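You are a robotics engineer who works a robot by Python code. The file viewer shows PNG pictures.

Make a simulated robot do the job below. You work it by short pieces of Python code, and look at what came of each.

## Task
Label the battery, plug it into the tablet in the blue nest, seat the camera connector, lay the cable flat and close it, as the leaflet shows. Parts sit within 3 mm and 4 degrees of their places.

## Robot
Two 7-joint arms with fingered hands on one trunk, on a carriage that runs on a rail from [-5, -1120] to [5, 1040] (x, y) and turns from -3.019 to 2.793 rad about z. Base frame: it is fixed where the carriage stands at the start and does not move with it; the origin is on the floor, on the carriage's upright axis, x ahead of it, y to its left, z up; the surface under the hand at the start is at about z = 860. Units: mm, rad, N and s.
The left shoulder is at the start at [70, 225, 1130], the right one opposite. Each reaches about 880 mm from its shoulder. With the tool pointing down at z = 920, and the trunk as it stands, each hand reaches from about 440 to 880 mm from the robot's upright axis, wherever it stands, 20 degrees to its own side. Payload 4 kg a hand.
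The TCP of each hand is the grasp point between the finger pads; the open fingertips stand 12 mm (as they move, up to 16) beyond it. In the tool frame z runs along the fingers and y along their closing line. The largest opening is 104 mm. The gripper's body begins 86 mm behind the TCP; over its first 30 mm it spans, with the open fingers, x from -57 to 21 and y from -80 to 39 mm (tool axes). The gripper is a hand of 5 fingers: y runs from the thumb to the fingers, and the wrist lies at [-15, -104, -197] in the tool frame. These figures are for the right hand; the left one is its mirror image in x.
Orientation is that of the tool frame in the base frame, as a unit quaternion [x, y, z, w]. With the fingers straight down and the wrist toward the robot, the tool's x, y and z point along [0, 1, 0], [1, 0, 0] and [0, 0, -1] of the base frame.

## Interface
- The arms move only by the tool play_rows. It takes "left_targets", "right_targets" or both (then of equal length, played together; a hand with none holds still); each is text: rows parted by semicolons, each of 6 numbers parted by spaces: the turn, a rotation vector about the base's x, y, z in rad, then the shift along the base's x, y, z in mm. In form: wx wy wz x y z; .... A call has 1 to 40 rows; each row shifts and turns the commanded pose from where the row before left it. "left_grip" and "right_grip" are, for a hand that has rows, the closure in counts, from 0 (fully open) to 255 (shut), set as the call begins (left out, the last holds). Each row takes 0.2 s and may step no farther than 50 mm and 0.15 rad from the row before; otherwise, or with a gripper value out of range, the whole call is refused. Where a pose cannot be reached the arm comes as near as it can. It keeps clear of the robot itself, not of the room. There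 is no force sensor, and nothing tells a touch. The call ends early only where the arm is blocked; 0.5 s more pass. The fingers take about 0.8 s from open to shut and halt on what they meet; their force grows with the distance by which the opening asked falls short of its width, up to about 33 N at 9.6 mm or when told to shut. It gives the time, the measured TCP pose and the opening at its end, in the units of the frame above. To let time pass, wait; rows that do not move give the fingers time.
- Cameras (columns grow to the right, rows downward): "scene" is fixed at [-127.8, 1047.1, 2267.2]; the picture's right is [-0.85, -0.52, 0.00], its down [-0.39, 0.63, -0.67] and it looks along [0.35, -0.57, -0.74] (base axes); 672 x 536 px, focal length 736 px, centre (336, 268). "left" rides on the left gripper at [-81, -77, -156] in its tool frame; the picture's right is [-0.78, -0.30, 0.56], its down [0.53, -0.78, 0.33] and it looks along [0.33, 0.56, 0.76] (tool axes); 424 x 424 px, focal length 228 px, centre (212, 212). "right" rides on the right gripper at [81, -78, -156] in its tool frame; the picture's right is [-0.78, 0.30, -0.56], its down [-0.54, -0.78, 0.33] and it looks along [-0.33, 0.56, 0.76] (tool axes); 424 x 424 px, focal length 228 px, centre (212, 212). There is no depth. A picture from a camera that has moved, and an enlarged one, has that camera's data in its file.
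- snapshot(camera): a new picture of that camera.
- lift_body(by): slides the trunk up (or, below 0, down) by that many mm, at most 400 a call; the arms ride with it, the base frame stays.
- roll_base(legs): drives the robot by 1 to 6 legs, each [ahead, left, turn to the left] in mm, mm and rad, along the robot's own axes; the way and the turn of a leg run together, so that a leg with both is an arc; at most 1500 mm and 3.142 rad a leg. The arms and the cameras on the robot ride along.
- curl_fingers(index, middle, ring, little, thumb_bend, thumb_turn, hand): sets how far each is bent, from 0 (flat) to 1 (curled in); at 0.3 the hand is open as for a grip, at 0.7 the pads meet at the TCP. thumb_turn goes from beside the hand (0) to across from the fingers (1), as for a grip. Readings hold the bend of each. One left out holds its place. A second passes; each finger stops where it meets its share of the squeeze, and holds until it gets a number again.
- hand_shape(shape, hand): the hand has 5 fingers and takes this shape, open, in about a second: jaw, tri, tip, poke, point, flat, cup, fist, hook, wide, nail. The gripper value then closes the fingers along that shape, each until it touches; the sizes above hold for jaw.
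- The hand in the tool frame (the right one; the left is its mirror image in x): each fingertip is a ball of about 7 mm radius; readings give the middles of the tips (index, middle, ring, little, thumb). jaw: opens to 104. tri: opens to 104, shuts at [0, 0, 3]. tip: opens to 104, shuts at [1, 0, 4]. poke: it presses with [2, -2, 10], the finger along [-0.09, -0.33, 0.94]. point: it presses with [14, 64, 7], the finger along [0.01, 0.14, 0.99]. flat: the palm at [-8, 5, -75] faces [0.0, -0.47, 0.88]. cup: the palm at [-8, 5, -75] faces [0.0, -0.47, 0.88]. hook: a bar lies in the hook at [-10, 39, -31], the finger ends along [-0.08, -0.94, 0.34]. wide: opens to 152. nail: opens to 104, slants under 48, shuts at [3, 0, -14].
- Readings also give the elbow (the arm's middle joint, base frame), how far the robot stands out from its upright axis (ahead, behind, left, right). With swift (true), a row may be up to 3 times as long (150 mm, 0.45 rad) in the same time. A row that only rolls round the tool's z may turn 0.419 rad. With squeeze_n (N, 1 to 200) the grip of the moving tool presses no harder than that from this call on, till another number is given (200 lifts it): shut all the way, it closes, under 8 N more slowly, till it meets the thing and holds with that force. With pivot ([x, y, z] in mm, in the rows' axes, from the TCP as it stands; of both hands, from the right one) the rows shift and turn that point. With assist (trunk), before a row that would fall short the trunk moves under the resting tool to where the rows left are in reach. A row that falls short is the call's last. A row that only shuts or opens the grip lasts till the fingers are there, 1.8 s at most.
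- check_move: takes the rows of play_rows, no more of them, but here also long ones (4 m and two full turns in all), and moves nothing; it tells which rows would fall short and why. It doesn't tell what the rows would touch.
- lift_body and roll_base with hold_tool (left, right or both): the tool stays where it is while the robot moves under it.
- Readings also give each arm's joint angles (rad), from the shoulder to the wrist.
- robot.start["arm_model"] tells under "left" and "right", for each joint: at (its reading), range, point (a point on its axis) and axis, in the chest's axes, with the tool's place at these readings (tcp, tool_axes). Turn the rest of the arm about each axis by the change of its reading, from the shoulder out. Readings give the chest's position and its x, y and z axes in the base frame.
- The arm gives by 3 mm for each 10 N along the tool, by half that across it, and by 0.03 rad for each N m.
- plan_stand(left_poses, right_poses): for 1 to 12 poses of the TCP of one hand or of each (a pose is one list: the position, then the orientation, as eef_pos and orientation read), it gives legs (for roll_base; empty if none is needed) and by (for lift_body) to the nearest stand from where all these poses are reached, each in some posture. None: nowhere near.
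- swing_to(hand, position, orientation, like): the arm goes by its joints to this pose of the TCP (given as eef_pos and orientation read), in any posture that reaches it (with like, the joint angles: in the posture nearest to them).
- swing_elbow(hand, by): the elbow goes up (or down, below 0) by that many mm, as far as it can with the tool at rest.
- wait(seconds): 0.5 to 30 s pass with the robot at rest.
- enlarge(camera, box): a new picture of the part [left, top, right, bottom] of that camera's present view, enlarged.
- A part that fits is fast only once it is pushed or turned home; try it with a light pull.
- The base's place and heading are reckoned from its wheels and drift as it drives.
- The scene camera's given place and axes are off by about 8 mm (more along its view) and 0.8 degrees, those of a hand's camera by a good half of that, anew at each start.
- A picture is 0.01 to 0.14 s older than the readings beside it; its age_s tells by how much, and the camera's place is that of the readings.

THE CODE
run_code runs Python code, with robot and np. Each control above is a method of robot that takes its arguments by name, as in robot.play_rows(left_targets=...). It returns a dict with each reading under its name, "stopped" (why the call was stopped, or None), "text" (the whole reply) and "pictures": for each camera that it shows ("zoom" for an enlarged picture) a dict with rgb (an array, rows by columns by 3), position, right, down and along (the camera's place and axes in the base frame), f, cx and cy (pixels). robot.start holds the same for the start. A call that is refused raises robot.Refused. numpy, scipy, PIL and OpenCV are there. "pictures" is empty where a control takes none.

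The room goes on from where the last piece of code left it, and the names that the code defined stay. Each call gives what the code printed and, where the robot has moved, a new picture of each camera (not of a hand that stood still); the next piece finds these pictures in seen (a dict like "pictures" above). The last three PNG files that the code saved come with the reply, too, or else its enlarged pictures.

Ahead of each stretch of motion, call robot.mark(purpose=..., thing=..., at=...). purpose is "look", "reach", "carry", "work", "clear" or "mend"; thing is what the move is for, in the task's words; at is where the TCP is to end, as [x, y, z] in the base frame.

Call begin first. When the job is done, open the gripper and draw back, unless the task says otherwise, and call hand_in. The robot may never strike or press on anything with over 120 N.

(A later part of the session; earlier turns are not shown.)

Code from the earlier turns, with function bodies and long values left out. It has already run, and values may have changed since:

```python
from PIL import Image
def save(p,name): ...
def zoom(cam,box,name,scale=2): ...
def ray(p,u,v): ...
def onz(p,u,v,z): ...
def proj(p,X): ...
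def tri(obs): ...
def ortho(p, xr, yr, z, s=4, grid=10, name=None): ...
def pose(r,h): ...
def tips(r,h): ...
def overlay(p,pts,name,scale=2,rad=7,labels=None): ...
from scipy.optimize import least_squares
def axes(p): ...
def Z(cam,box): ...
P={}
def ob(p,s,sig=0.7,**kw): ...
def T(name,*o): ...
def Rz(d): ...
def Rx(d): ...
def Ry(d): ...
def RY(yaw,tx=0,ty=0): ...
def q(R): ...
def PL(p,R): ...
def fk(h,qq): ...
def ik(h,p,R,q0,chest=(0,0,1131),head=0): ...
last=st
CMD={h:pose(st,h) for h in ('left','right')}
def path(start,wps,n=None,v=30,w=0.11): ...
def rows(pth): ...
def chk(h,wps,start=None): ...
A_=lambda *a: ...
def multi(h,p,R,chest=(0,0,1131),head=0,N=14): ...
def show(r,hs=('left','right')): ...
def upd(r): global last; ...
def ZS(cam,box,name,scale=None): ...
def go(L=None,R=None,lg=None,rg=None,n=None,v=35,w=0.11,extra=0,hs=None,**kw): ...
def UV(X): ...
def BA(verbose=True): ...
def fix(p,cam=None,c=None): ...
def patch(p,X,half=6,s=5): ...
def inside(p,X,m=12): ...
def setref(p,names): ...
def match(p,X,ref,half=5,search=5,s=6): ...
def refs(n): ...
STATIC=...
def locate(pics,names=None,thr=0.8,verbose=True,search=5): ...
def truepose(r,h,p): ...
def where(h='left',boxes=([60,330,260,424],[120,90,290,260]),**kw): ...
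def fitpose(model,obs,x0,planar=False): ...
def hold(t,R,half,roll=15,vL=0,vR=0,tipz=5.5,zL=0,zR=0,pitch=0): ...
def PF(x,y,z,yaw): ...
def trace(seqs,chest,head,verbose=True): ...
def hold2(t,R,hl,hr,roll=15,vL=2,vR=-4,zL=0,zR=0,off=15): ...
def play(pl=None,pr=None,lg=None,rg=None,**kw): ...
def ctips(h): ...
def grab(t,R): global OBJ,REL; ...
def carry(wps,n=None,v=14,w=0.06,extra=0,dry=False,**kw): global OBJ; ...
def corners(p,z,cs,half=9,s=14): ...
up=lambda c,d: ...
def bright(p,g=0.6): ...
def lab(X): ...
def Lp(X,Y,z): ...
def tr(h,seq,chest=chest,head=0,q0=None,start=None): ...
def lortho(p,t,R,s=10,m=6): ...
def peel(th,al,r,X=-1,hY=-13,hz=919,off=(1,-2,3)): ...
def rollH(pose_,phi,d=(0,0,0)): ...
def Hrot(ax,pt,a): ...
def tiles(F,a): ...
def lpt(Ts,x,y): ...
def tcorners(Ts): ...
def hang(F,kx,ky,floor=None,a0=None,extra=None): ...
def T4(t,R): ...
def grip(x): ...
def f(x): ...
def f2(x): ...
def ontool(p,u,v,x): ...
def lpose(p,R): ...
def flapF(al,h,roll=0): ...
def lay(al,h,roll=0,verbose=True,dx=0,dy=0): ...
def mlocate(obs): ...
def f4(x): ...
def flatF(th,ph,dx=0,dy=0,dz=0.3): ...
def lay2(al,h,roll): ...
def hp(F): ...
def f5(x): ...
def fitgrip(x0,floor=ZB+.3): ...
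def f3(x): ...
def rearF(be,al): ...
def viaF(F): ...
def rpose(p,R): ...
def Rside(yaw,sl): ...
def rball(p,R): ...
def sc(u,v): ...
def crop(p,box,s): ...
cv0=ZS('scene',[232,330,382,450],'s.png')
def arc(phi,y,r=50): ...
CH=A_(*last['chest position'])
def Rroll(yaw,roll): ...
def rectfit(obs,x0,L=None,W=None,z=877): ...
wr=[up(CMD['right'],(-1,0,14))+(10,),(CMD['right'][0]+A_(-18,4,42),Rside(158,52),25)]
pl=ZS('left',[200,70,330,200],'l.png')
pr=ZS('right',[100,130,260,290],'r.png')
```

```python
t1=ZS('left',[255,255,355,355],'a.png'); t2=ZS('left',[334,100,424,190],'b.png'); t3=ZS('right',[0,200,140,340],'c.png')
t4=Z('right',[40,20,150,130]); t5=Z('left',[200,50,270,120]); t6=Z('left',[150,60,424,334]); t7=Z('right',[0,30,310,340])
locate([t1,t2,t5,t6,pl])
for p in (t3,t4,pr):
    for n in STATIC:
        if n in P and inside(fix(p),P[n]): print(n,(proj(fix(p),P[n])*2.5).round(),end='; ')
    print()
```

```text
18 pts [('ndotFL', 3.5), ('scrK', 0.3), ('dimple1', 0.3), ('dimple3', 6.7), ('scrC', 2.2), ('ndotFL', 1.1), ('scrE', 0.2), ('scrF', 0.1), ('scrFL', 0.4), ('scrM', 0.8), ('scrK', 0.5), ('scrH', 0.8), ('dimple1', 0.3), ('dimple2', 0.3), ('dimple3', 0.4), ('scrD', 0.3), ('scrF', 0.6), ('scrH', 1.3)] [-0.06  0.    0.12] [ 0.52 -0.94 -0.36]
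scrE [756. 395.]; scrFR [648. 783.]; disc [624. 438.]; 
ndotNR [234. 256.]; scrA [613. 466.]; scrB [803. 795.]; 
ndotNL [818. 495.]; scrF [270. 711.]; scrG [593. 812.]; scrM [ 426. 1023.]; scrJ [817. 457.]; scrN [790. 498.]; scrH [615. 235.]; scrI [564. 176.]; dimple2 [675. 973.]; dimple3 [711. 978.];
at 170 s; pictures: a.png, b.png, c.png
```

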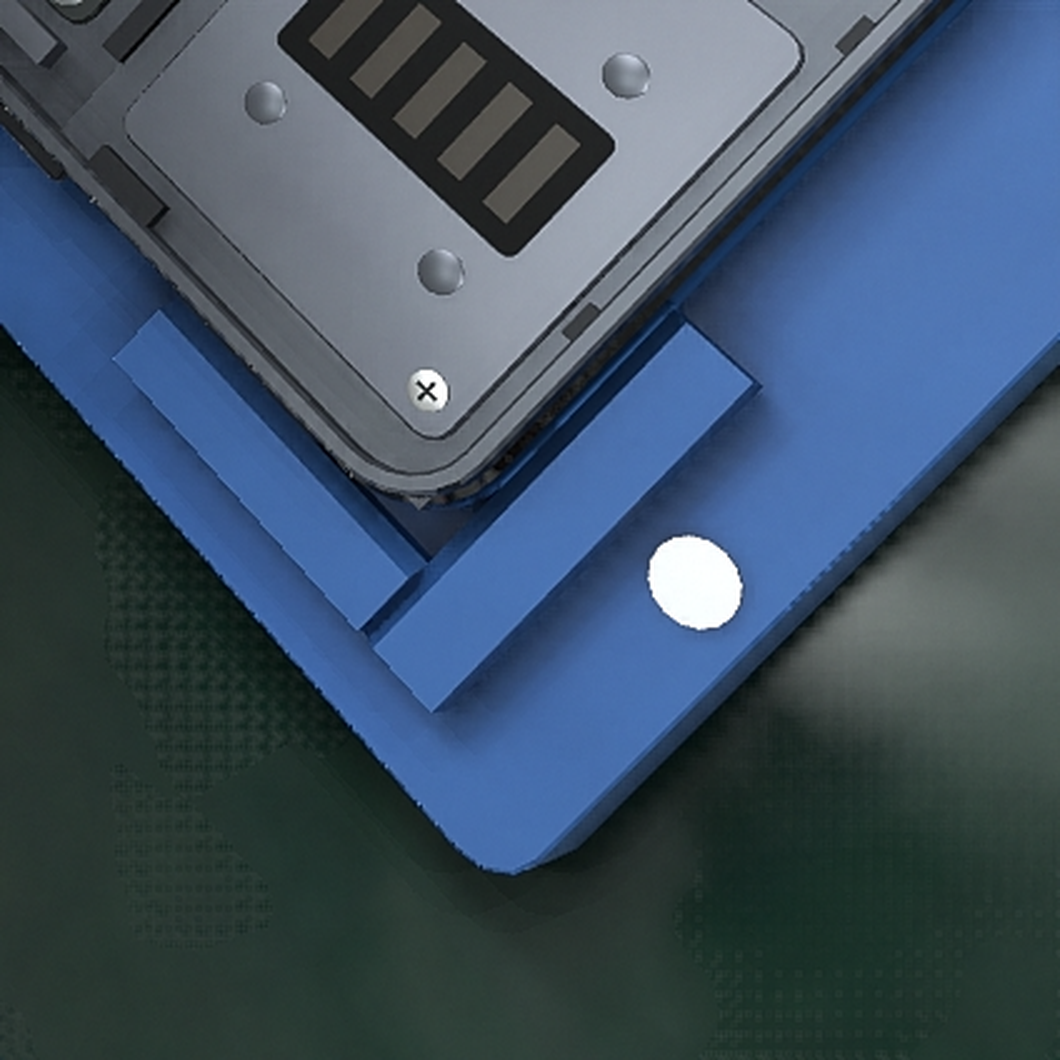

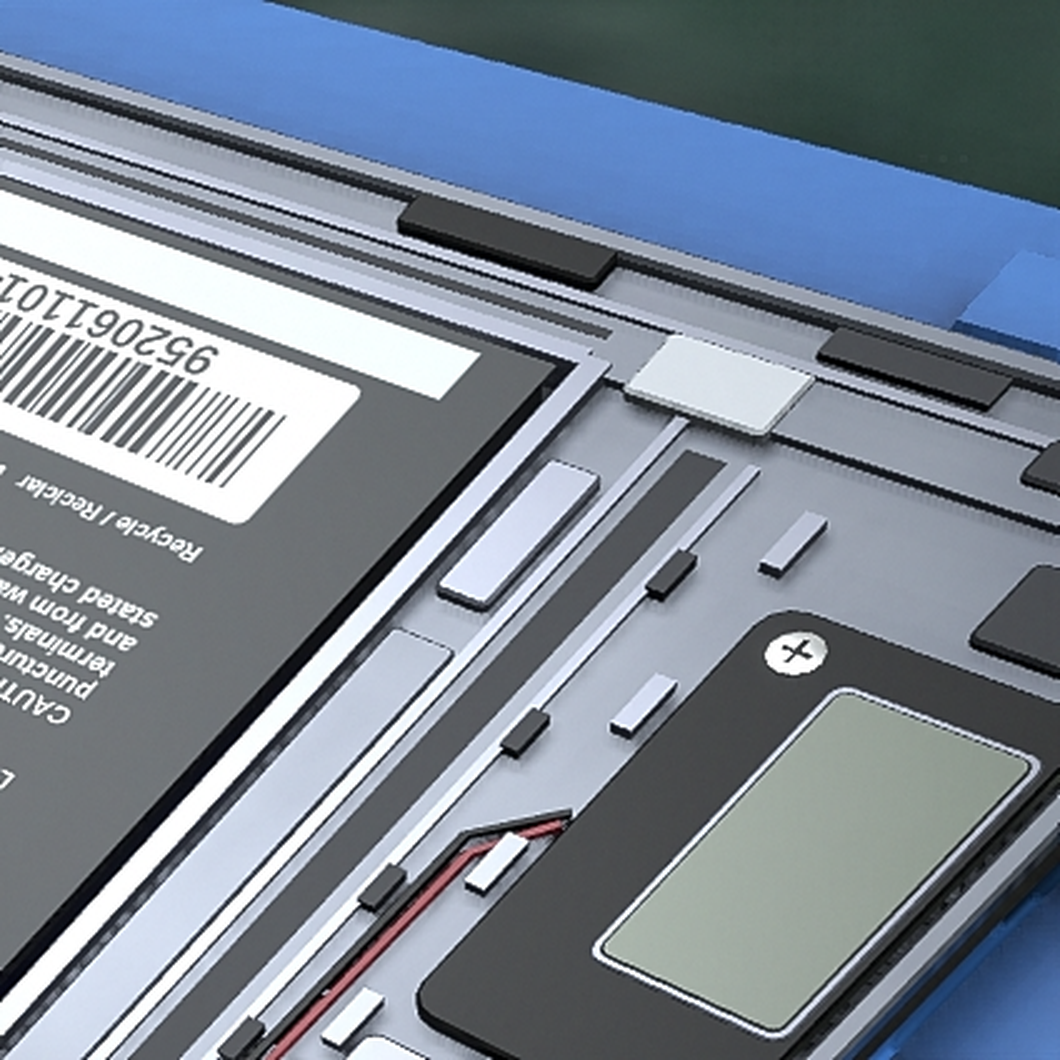

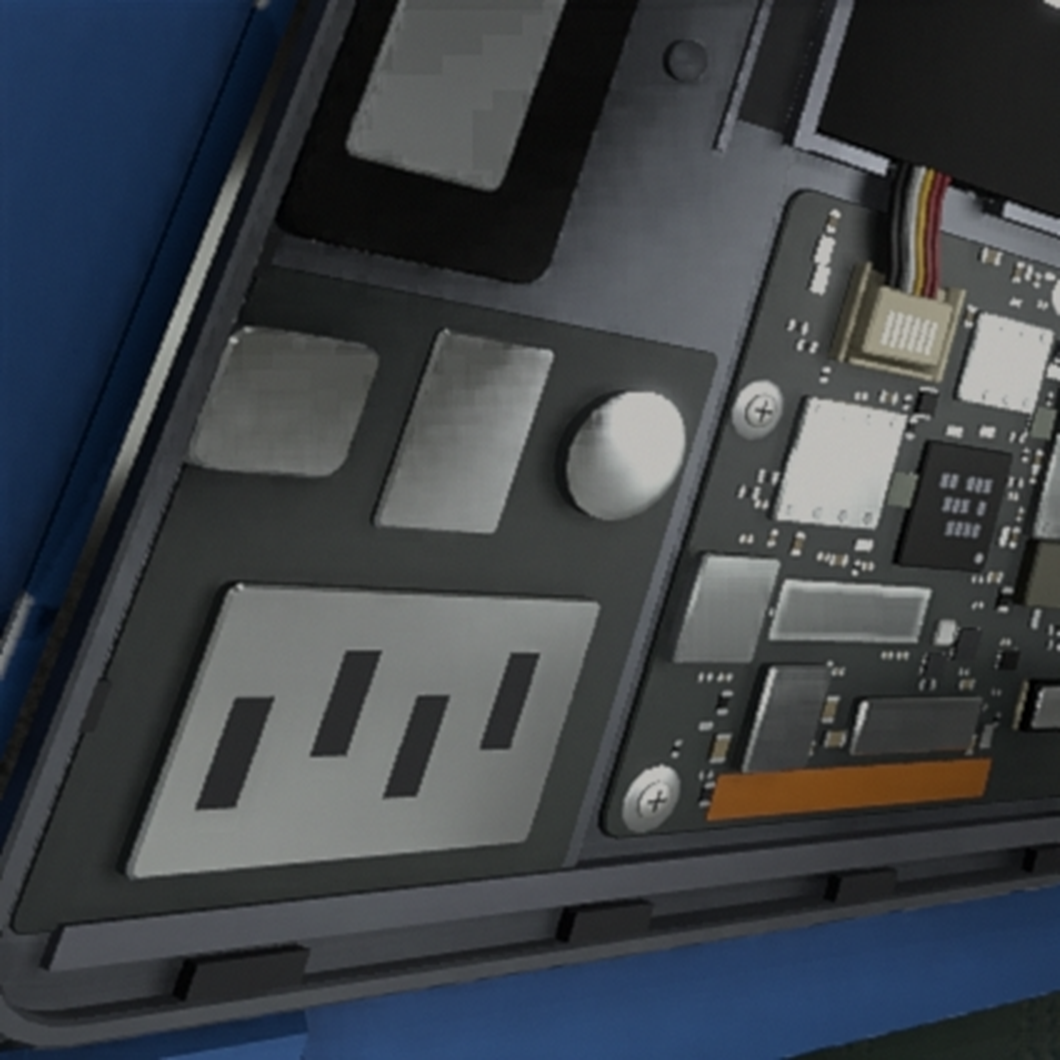

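```python
for nm,uv,z in [('br end in',(685,318),876),('br end out',(755,385),876),('br base',(762,388),872),('dot',(695,582),872.4),('rimL1',(500,465),879.5),('rimL2',(940,0),879.5),('rimF1',(355,478),879.5),('rimF2',(0,125),879.5),('nestL',(1060,340),872)]:
    print(nm,onz(fix(t1),uv[0]/2.5,uv[1]/2.5,z))
for nm,uv,z in [('rimN1',(0,50),879.5),('rimN2',(1060,358),879.5)]: print(nm,onz(fix(t2),uv[0]/2.5,uv[1]/2.5,z))
im=Image.fromarray(bright(t7,0.7)['rgb']); im.resize((1060,1060),Image.LANCZOS).save('a.png')
im=Image.fromarray(bright(t4,0.6)['rgb']); im.resize((1060,1060),Image.LANCZOS).save('b.png')
```

```text
br end in [494.79  64.63 876.  ]
br end out [495.02  70.63 876.  ]
br base [495.12  70.5  872.  ]
dot [508.41  75.79 872.4 ]
rimL1 [511.23  63.16 879.5 ]
rimL2 [466.38  63.14 879.5 ]
rimF1 [519.56  56.83 879.5 ]
rimF2 [520.78  18.6  879.5 ]
nestL [479.26  81.1  872.  ]
rimN1 [360.67 -28.47 879.5 ]
rimN2 [360.86  45.47 879.5 ]
at 170 s; pictures: a.png, b.png
```

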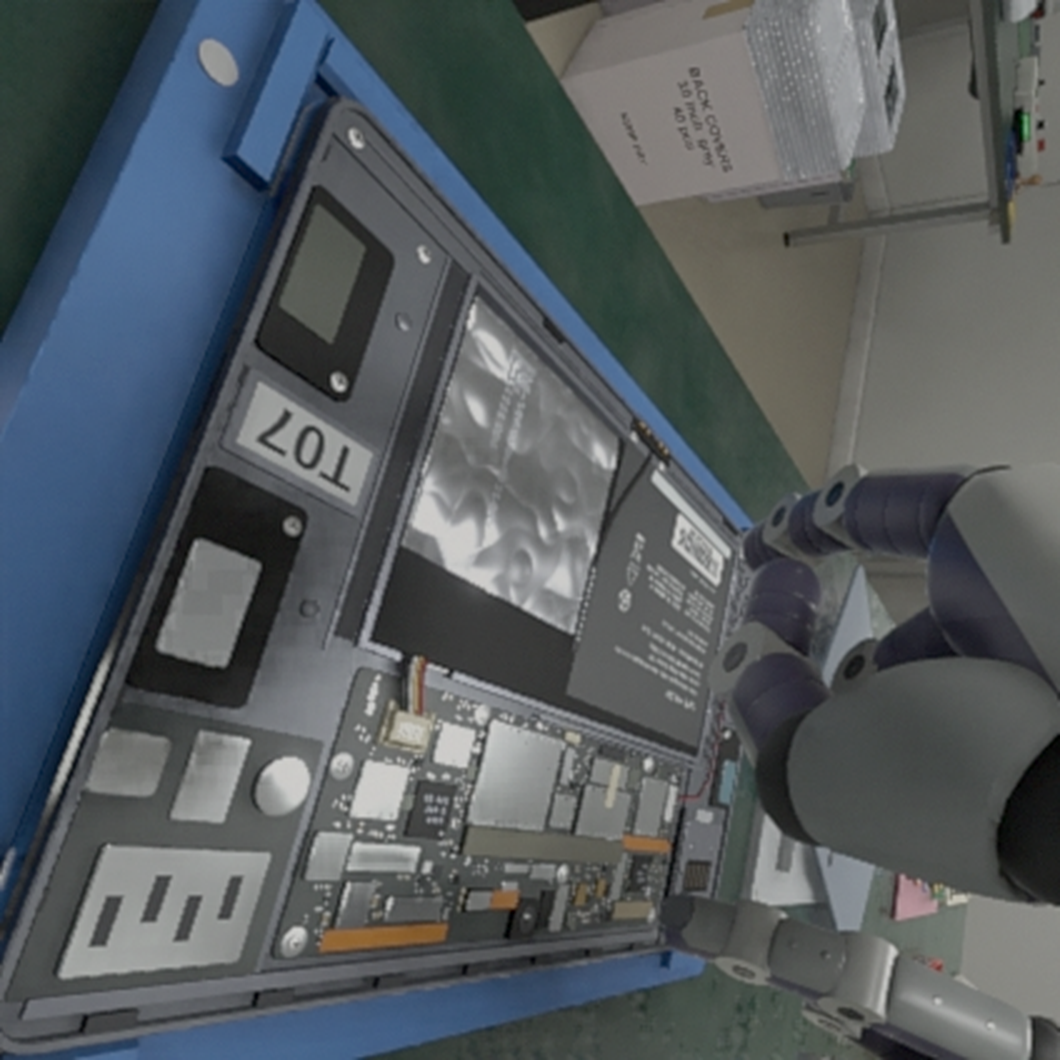

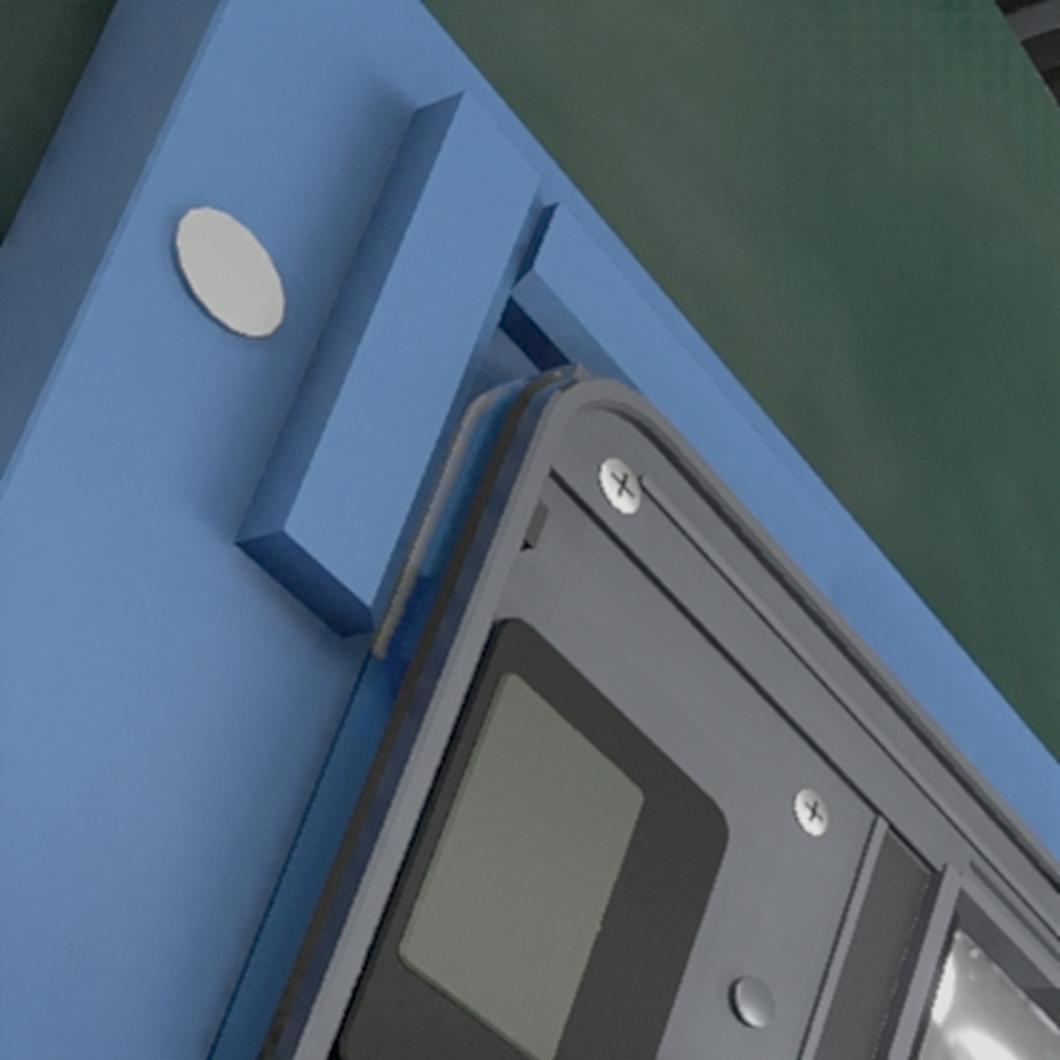

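```python
CY=-29.6; CC=A_(428.4,279.3,877); Ro=Rz(CY); un=Ro[:,1]; nn=Ro[:,0]
RL_=Ro@Rroll(2,-14); RR_=Ro@RY(95)
hl=(CC+un*(120.5+7+9)+A_(0,0,36),RL_)
hr=(CC-un*(120.5+8.5+8)-nn*8+RR_[:,1]*30+A_(0,0,36),RR_)
print(hl[0],hr[0])
wl=[(A_(512,130,945),Rroll(-85,-4)),(A_(498,330,935),Rroll(-40,-12)),hl]
wr=[(A_(425,10,950),Rside(125,75)),(A_(380,150,935),RY(75)),hr]
pL=path(CMD['left'],wl,n=16); pR=path(CMD['right'],wr,n=16); pR=[pR[0]]*2+pR; pL=pL+[pL[-1]]*2
print(np.abs(np.array([[float(x) for x in s.split()] for s in rows(pL).split(';')])).max(0),np.abs(np.array([[float(x) for x in s.split()] for s in rows(pR).split(';')])).max(0))
print(robot.check_move(left_targets=rows(pL),right_targets=rows(pR))['text'])
def hs_(h,p,R):
    m=1 if h=='right' else -1
    S=[((14,62,0),8),((14,50,-60),10),((17,31,-27),9),((-10,0,-30),15),((-35,0,-35),15),((-15,0,-90),40),((10,-45,-90),22),((-15,-50,-140),40),((81,-78,-156),25),((-15,-104,-197),45)]
    return [(p+R@A_(m*c[0],c[1],c[2]),r_) for c,r_ in S]
print([round(min(np.linalg.norm(a[0]-b[0])-a[1]-b[1] for a in hs_('left',*l) for b in hs_('right',*r_))) for l,r_ in zip(pL,pR)])
print([round(min(a[0][2]-a[1] for a in hs_('left',*l))) for l in pL],[round(min(a[0][2]-a[1] for a in hs_('right',*l))) for l in pR])
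```

```text
[495.82 397.99 913.  ] [366.26 191.41 913.  ]
[ 0.01  0.02  0.11  4.85 28.85  8.85] [ 0.06  0.04  0.12  7.68 23.77 12.77]
every row is in reach
left fingertips at the last pose, as now bent (base frame): [[545.0, 358.0, 916.0], [500.0, 422.0, 965.0], [505.0, 437.0, 968.0], [511.0, 448.0, 968.0], [518.0, 373.0, 942.0]]
right fingertips at the last pose, as now bent (base frame): [[380.0, 255.0, 914.0], [372.0, 181.0, 971.0], [385.0, 172.0, 977.0], [396.0, 167.0, 981.0], [363.0, 227.0, 941.0]]
[19, 26, 42, 62, 76, 87, 100, 112, 124, 138, 154, 170, 183, 191, 197, 191, 177, 164, 159]
[914, 917, 923, 930, 935, 938, 938, 938, 938, 937, 936, 934, 932, 929, 922, 913, 908, 908, 908] [917, 917, 917, 920, 925, 930, 934, 937, 938, 939, 940, 940, 939, 937, 934, 930, 925, 912, 905]
at 170 s; pictures: scene
```

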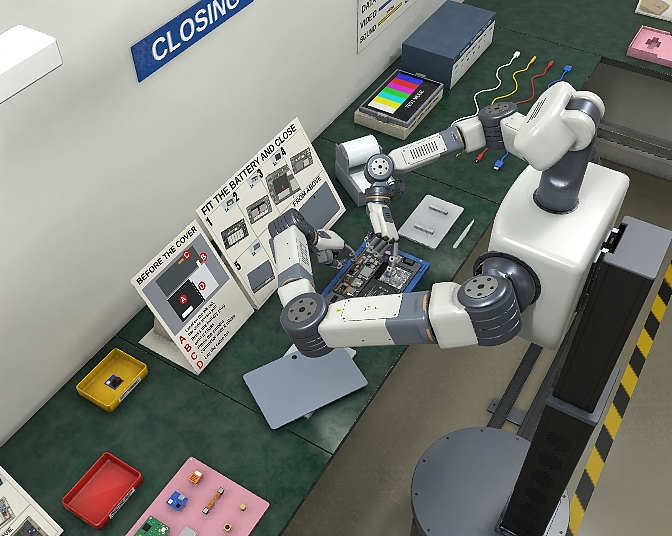

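```python
robot.mark(purpose='reach',thing='cover',at=list(map(float,hl[0])))
r=play(pL,pR)
r=upd(robot.hand_shape(shape='tip',hand='left'))
r=upd(robot.curl_fingers(index=0.0,thumb_bend=0.55,thumb_turn=1.0,hand='right')); show(r)
for cam in ['left','right']:
    p=robot.snapshot(camera=cam)['pictures'][cam]; p['cam']=cam; globals()['f'+cam[0]]=p
    Image.fromarray(p['rgb']).resize((1060,1060),Image.LANCZOS).save(cam+'.png')
```

```text
t 174.3 stopped None
left [496.  397.8 912.1] err [ 0.18 -0.19 -0.9 ] [ 0.04 -0.01  0.08] gap 95.9 q [0.918, 1.351, -1.37, 1.576, 2.026, -0.616, -0.56] elbow [147.7, 554.4, 1233.6]
   tips [[-13.3, 62.2, 0.2], [10.5, -6.6, -56.3], [24.7, -9.9, -62.6], [37.1, -9.2, -66.9], [-16.8, 31.0, -26.1]] [0.29, 1.0, 1.0, 1.0, 1.0, 0.87]
right [365.1 192.9 914.4] err [-1.16  1.49  1.4 ] [-0.18  0.27  0.11] gap 0.0 q [1.086, 0.061, -1.67, 1.761, 0.672, -1.023, 0.709] elbow [370.3, -223.1, 1129.0]
   tips [[13.6, 62.7, 0.1], [-11.0, -7.1, -56.8], [-25.4, -10.7, -62.8], [-36.8, -9.7, -67.2], [17.3, 30.6, -26.9]] [0.29, 1.0, 1.0, 1.0, 0.99, 0.87]
t 176.5 stopped None
left [496.  397.6 912.2] err [ 0.18 -0.39 -0.8 ] [ 0.04 -0.01  0.08] gap 96.6 q [0.918, 1.351, -1.37, 1.576, 2.026, -0.616, -0.56] elbow [148.2, 551.5, 1234.8]
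   tips [[0.3, 57.8, 2.1], [10.1, -4.2, -47.4], [25.1, -7.4, -56.2], [36.3, -8.4, -62.2], [-0.5, -58.0, 2.2]] [0.31, 0.93, 0.95, 0.96, 0.29, 0.98]
right [365.4 192.7 914.2] err [-0.86  1.29  1.2 ] [-0.09  0.14  0.23] gap 98.2 q [1.086, 0.063, -1.67, 1.759, 0.672, -1.021, 0.705] elbow [370.3, -223.1, 1129.0]
   tips [[11.8, 92.8, -20.2], [-11.0, -7.1, -56.8], [-25.4, -10.7, -62.8], [-36.8, -9.7, -67.2], [1.8, -18.4, 0.8]] [0.03, 1.0, 1.0, 1.0, 0.41, 0.97]
at 178 s; pictures: scene, right, left, left.png, right.png
```

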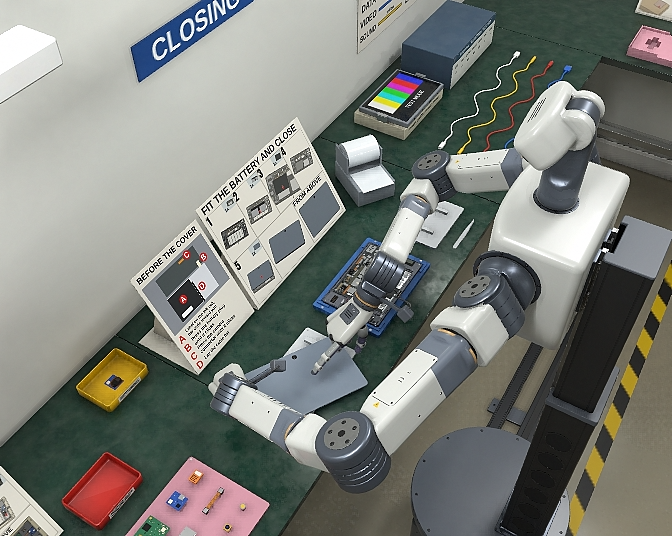

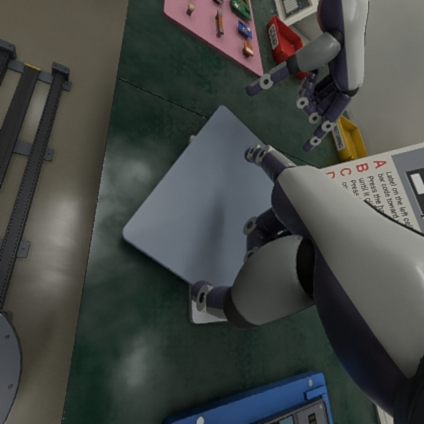

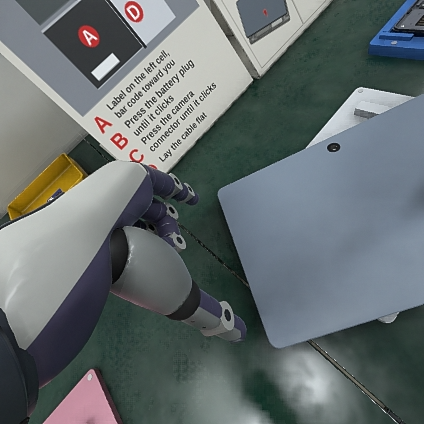

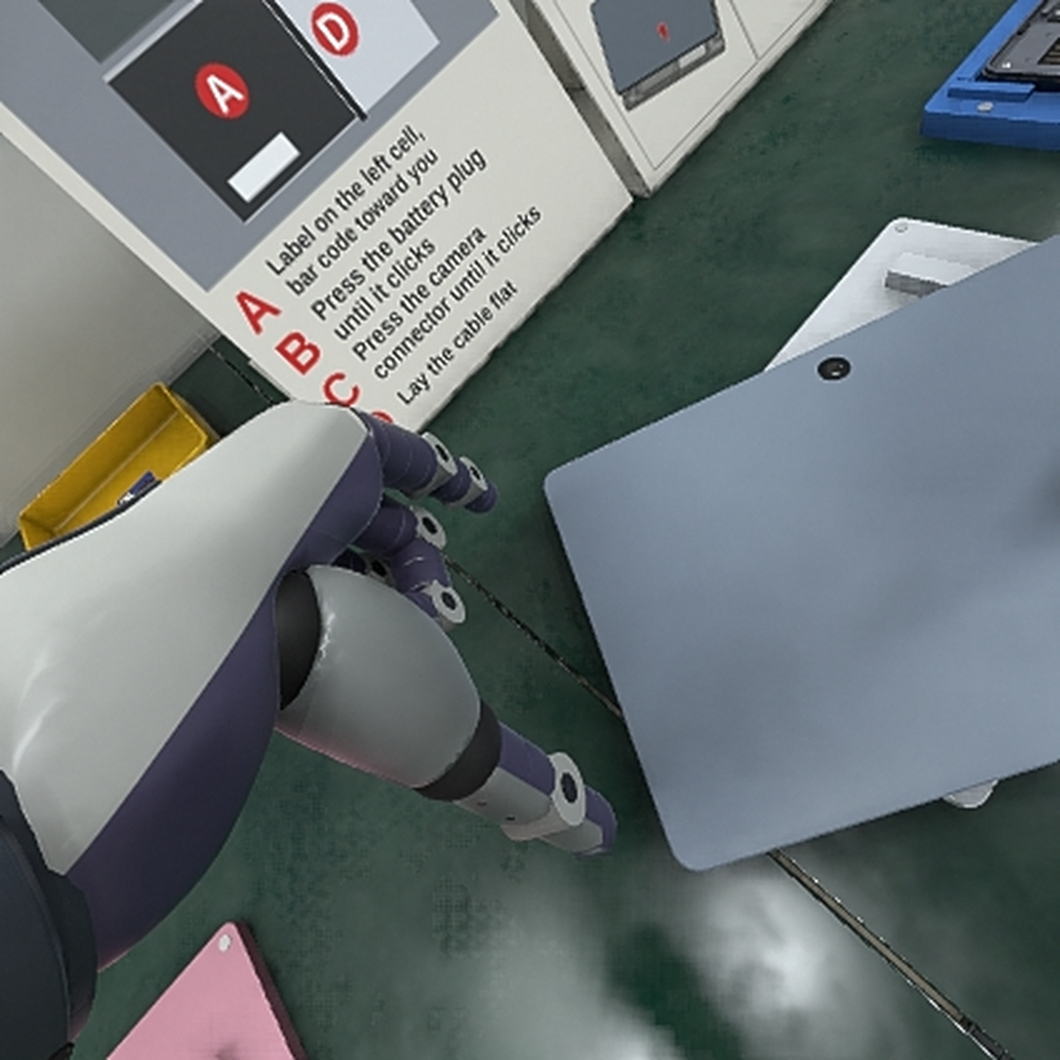

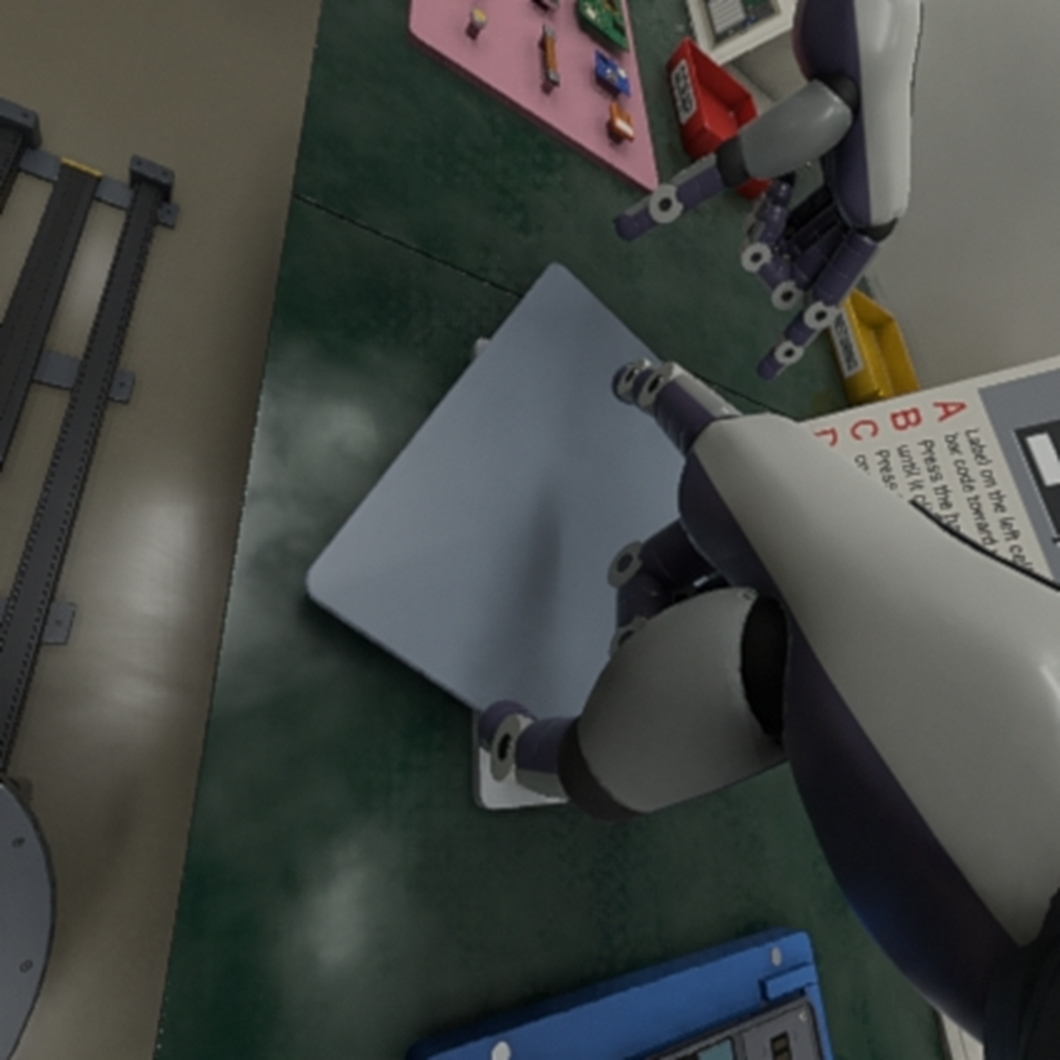

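```python
r=robot.snapshot(camera='scene'); 
for k in r:
    if 'tips' in k or 'bend' in k or 'eef' in k or 'chest' in k: print(k,r[k])
a=ZS('left',[150,150,370,370],'a.png'); b=ZS('right',[105,195,245,335],'b.png'); c=ZS('left',[284,60,424,200],'c.png'); d=Z('right',[150,60,320,230]); e=Z('right',[150,324,340,424])
```

```text
at 183 s; pictures: a.png, b.png, c.png
```

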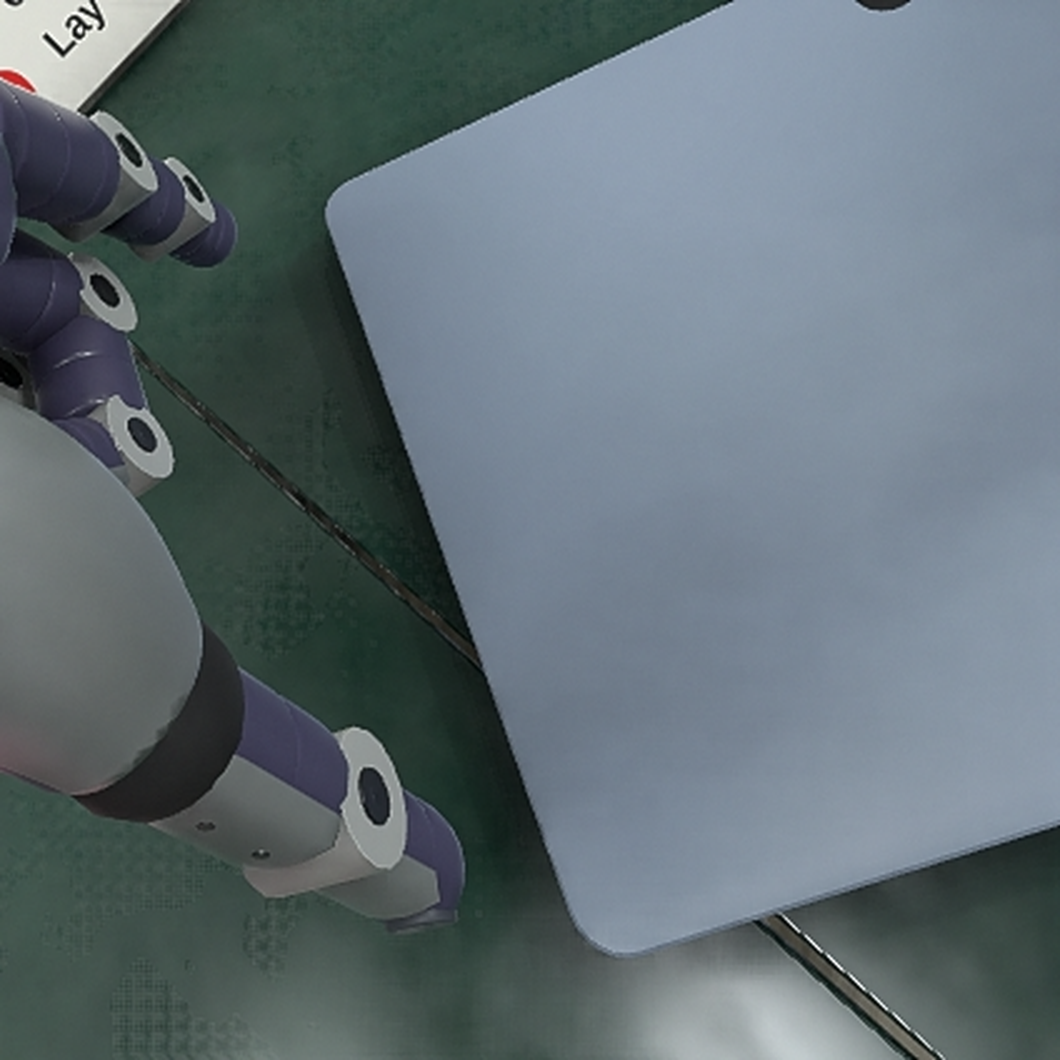

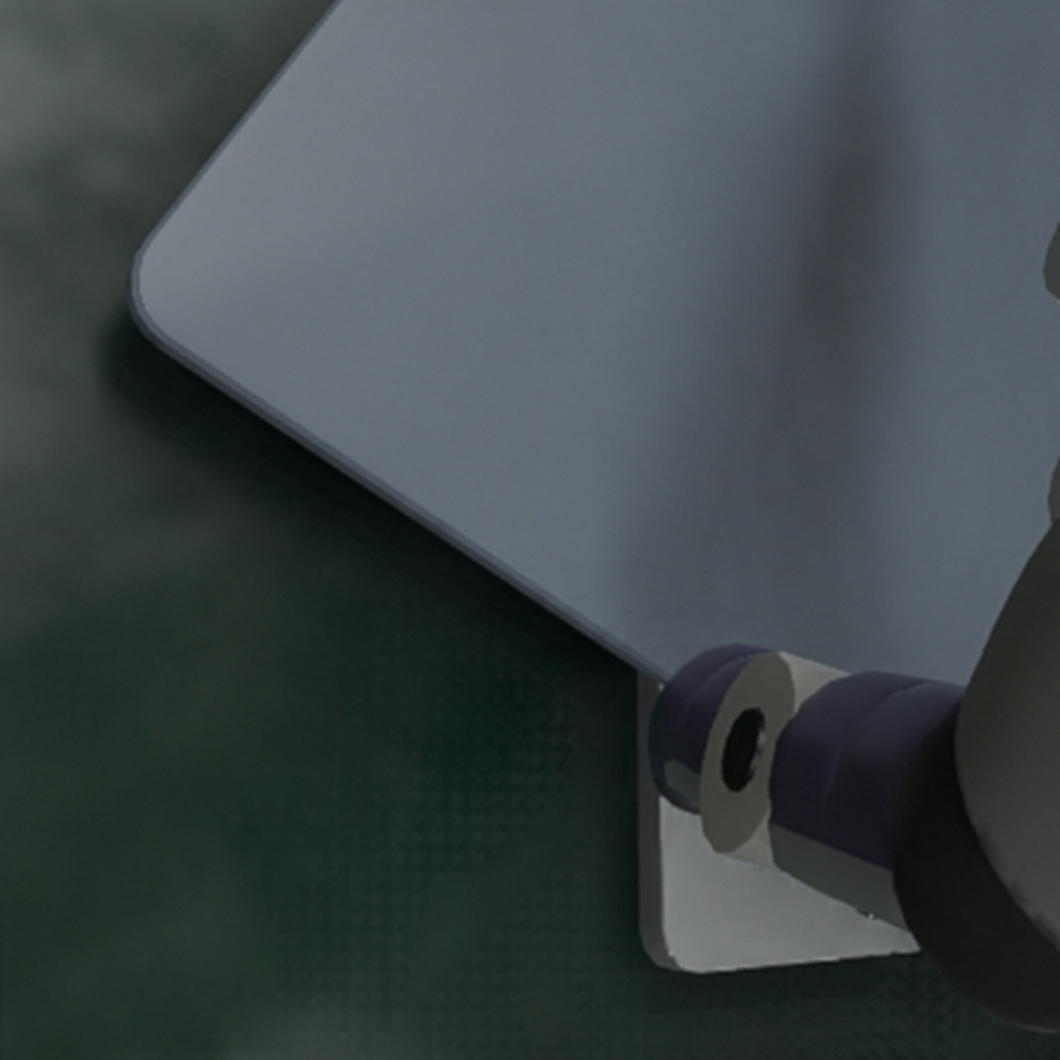

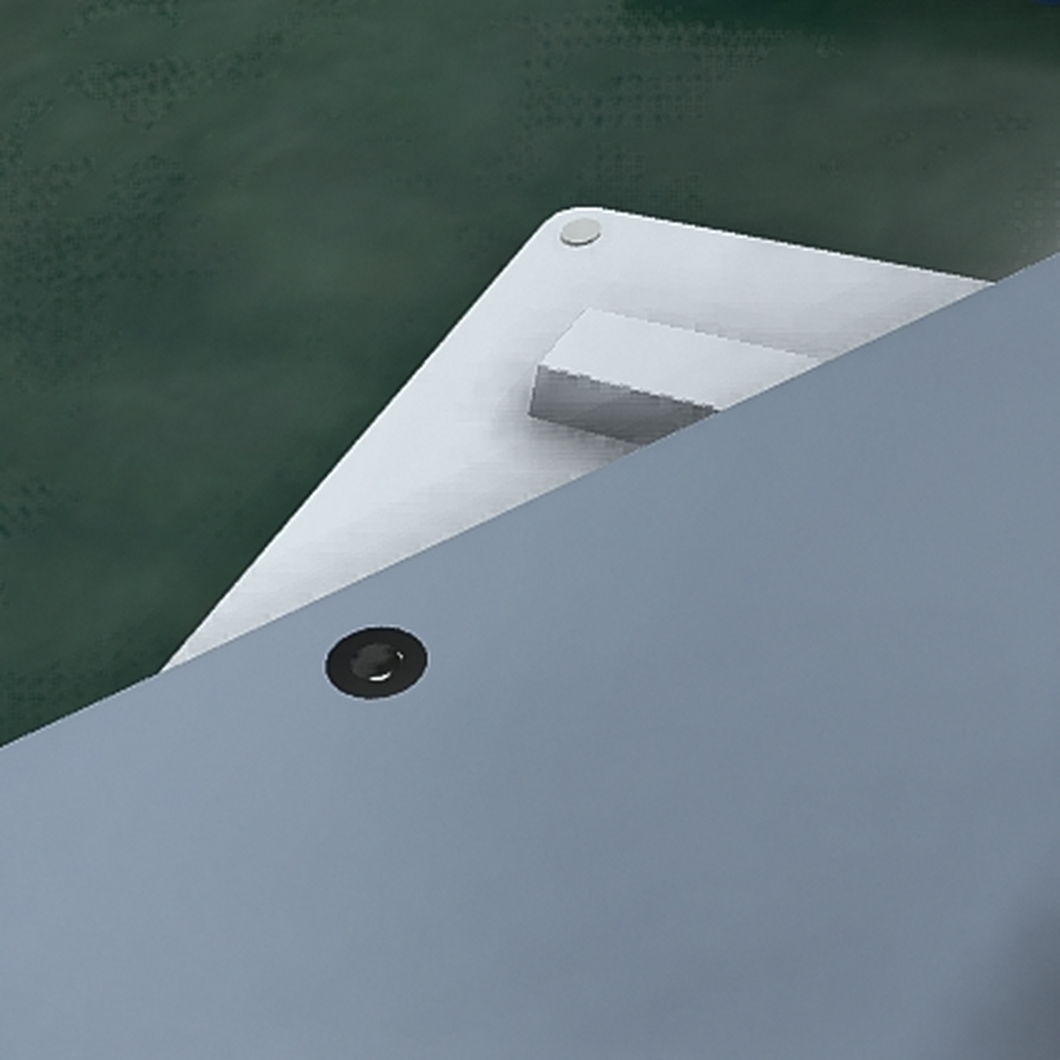

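```python
def rect3(obs,x0):
    def f(x):
        R=Rz(x[2]); out=[]
        for o in obs:
            X=onz(fix(o[0]),o[3]/o[1],o[4]/o[1],x[5]+o[5]); d=R.T@(X-A_(x[0],x[1],0))
            out.append({'F':d[0]-x[4]/2,'N':d[0]+x[4]/2,'L':d[1]-x[3]/2,'R':d[1]+x[3]/2}[o[2]])
        return np.array(out+[2*(x[3]-240.3),2*(x[4]-159.5),0.2*(x[5]-877)])
    s=least_squares(f,list(x0)+[240,159.5,877]); print(s.x.round(2),s.fun.round(1)); return s.x
OL=[(a,2.5,'L',330,228,-1),(a,2.5,'L',572,915,-1),(a,2.5,'F',348,181,-1),(a,2.5,'F',735,0,-1),(c,2.5,'F',0,747,-1),(c,2.5,'F',1060,252,-1),(a,2.5,'N',640,956,-3),(a,2.5,'N',1060,826,-3)]
OR=[(b,2.5,'N',137,252,-3),(b,2.5,'N',335,0,-3),(b,2.5,'R',165,352,-3),(b,2.5,'R',660,686,-3)]
rect3(OL+OR,(428,279,-30)); rect3(OL,(428,279,-30)); rect3(OR,(428,279,-30))
T('lens',(c,2.5,376,662),(cv0,2,559,243)); print(onz(fix(c),580/2.5,232/2.5,865.8),P['cdot'])
print(onz(fix(c),540/2.5,366/2.5,873.7),onz(fix(c),530/2.5,413/2.5,865.5))
for uv in [(662,700),(665,950),(700,973),(910,953)]: print(onz(fix(b),uv[0]/2.5,uv[1]/2.5,865.5))
Image.fromarray(bright(d,0.8)['rgb']).resize((1060,1060),Image.LANCZOS).save('d.png')
print(robot.check_move(left_targets='0 0 0 0 0 0',right_targets='0 0 0 0 0 0')['text'])
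```

```text
[426.67 277.71 -29.99 239.92 159.43 878.7 ] [-0.8 -0.7 -0.9 -0.  -0.2  0.9  0.6  0.3 -0.2 -0.3  0.8  0.7 -0.8 -0.1  0.3]
[427.01 276.6  -29.71 240.3  159.51 877.58] [-0.4  0.4 -0.3  0.  -0.1  0.4  0.3 -0.3 -0.   0.   0.1]
[427.31 279.07 -30.04 240.3  159.5  877.  ] [ 0.1 -0.1  0.  -0.   0.   0.   0. ]
lens [477.89 246.46 886.91] [0.25 0.25]
[503.75 147.71 865.8 ] [504.84 149.28 865.51]
[491.61 182.16 873.7 ] [491.62 182.22 865.5 ]
[371.16 174.51 865.5 ]
[371.04 146.26 865.5 ]
[375.73 143.4  865.5 ]
[406.82 143.14 865.5 ]
every row is in reach
left fingertips at the last pose, as now bent (base frame): [[547.0, 370.0, 911.0], [501.0, 417.0, 956.0], [507.0, 434.0, 961.0], [512.0, 446.0, 964.0], [443.0, 425.0, 911.0]]
right fingertips at the last pose, as now bent (base frame): [[395.0, 284.0, 939.0], [372.0, 181.0, 971.0], [385.0, 172.0, 977.0], [396.0, 167.0, 981.0], [355.0, 167.0, 911.0]]
at 185 s; pictures: scene, d.png
```

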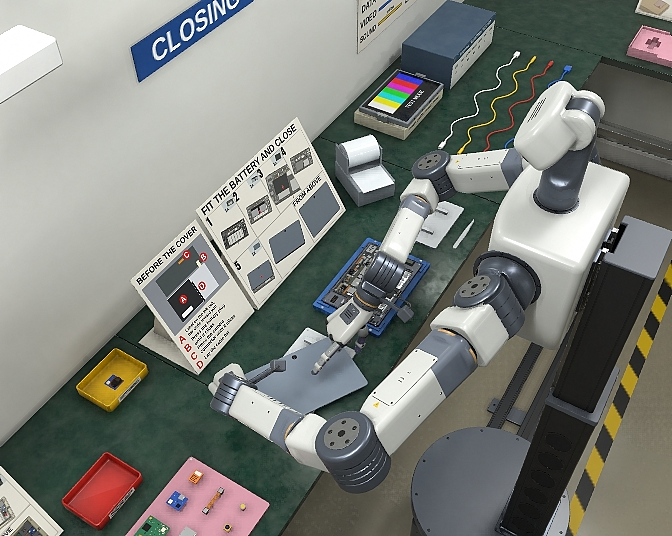

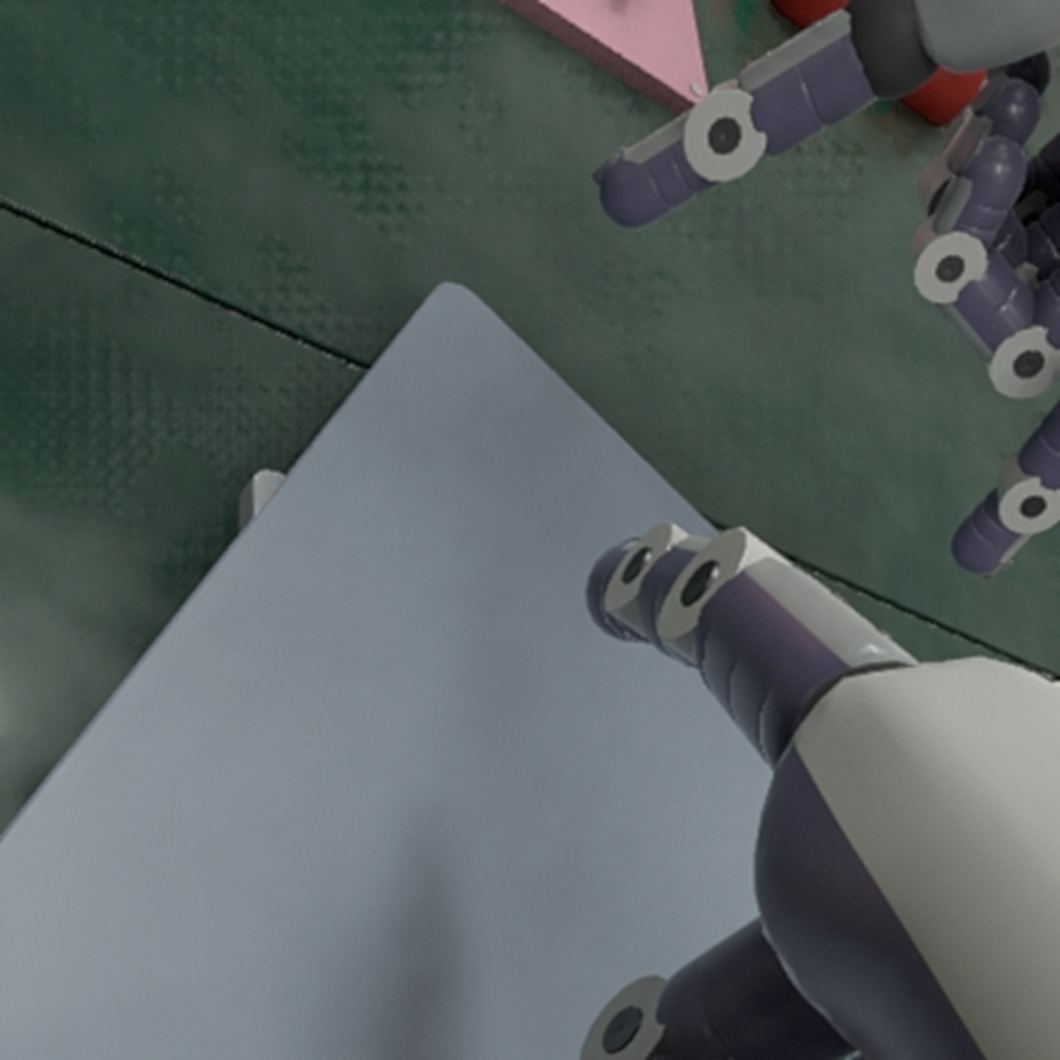

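```python
CY=-29.8; Ro=Rz(CY); un=Ro[:,1]; nn=Ro[:,0]
CL=A_(427,277.2,877); CR=A_(428.2,277.8,877)
RL_=Ro@Rroll(-1,-14); RR_=Ro@RY(95)
gl_=(CL+un*(120.15+12)+A_(0,0,-0.3),RL_)
gr_=(CR-un*(120.15+8.5+4)-nn*7+RR_[:,1]*27.5+A_(0,0,0.2),RR_)
print(gl_[0],gr_[0])
robot.mark(purpose='reach',thing='cover',at=list(map(float,gl_[0])))
r=go(L=[(gl_[0]+un*3+A_(0,0,14),RL_,12),gl_+(6,)],R=[(gr_[0]-un*2+A_(0,0,14),RR_,12),gr_+(6,)],lg=115,squeeze_n=6)
for h in ('left','right'): print(h,((ctips(h)-CL)@Ro)[[0,4]].round(1))
a=ZS('left',[160,150,320,310],'a.png'); b=ZS('right',[150,230,270,350],'b.png'); d=ZS('right',[200,80,320,200],'d.png')
```

```text
[492.68 391.88 876.7 ] [367.74 191.13 877.2 ]
rows 7
t 186.5 stopped None
left [493.5 391.5 875.6] err [ 0.82 -0.38 -1.1 ] [-0.03  0.12  0.06] gap 57.0 q [0.846, 1.288, -1.36, 1.504, 2.089, -0.6, -0.702] elbow [157.6, 546.4, 1218.8]
   tips [[0.6, 35.1, 4.3], [10.1, -4.2, -47.4], [25.5, -5.9, -55.3], [37.2, -8.0, -62.2], [-0.2, -35.2, 2.6]] [0.48, 0.93, 0.95, 0.96, 0.48, 1.0]
right [366.4 190.3 879.5] err [-1.34 -0.83  2.3 ] [-0.09  0.14  0.43] gap 113.4 q [1.026, 0.065, -1.703, 1.698, 0.618, -0.96, 0.689] elbow [362.7, -225.8, 1112.2]
   tips [[12.0, 95.3, -25.1], [-11.0, -7.1, -56.8], [-25.4, -10.7, -62.8], [-36.8, -9.7, -67.2], [-0.2, -28.3, 2.6]] [0.0, 1.0, 1.0, 1.0, 0.58, 0.99]
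left [[ 35.1 131.1  -4.6]
 [-35.2 131.9  -2.8]]
right [[ -28.9  -10.2   25.3]
 [  -6.  -132.3   -2.4]]
at 187 s; pictures: scene, right, left, a.png, b.png, d.png
```

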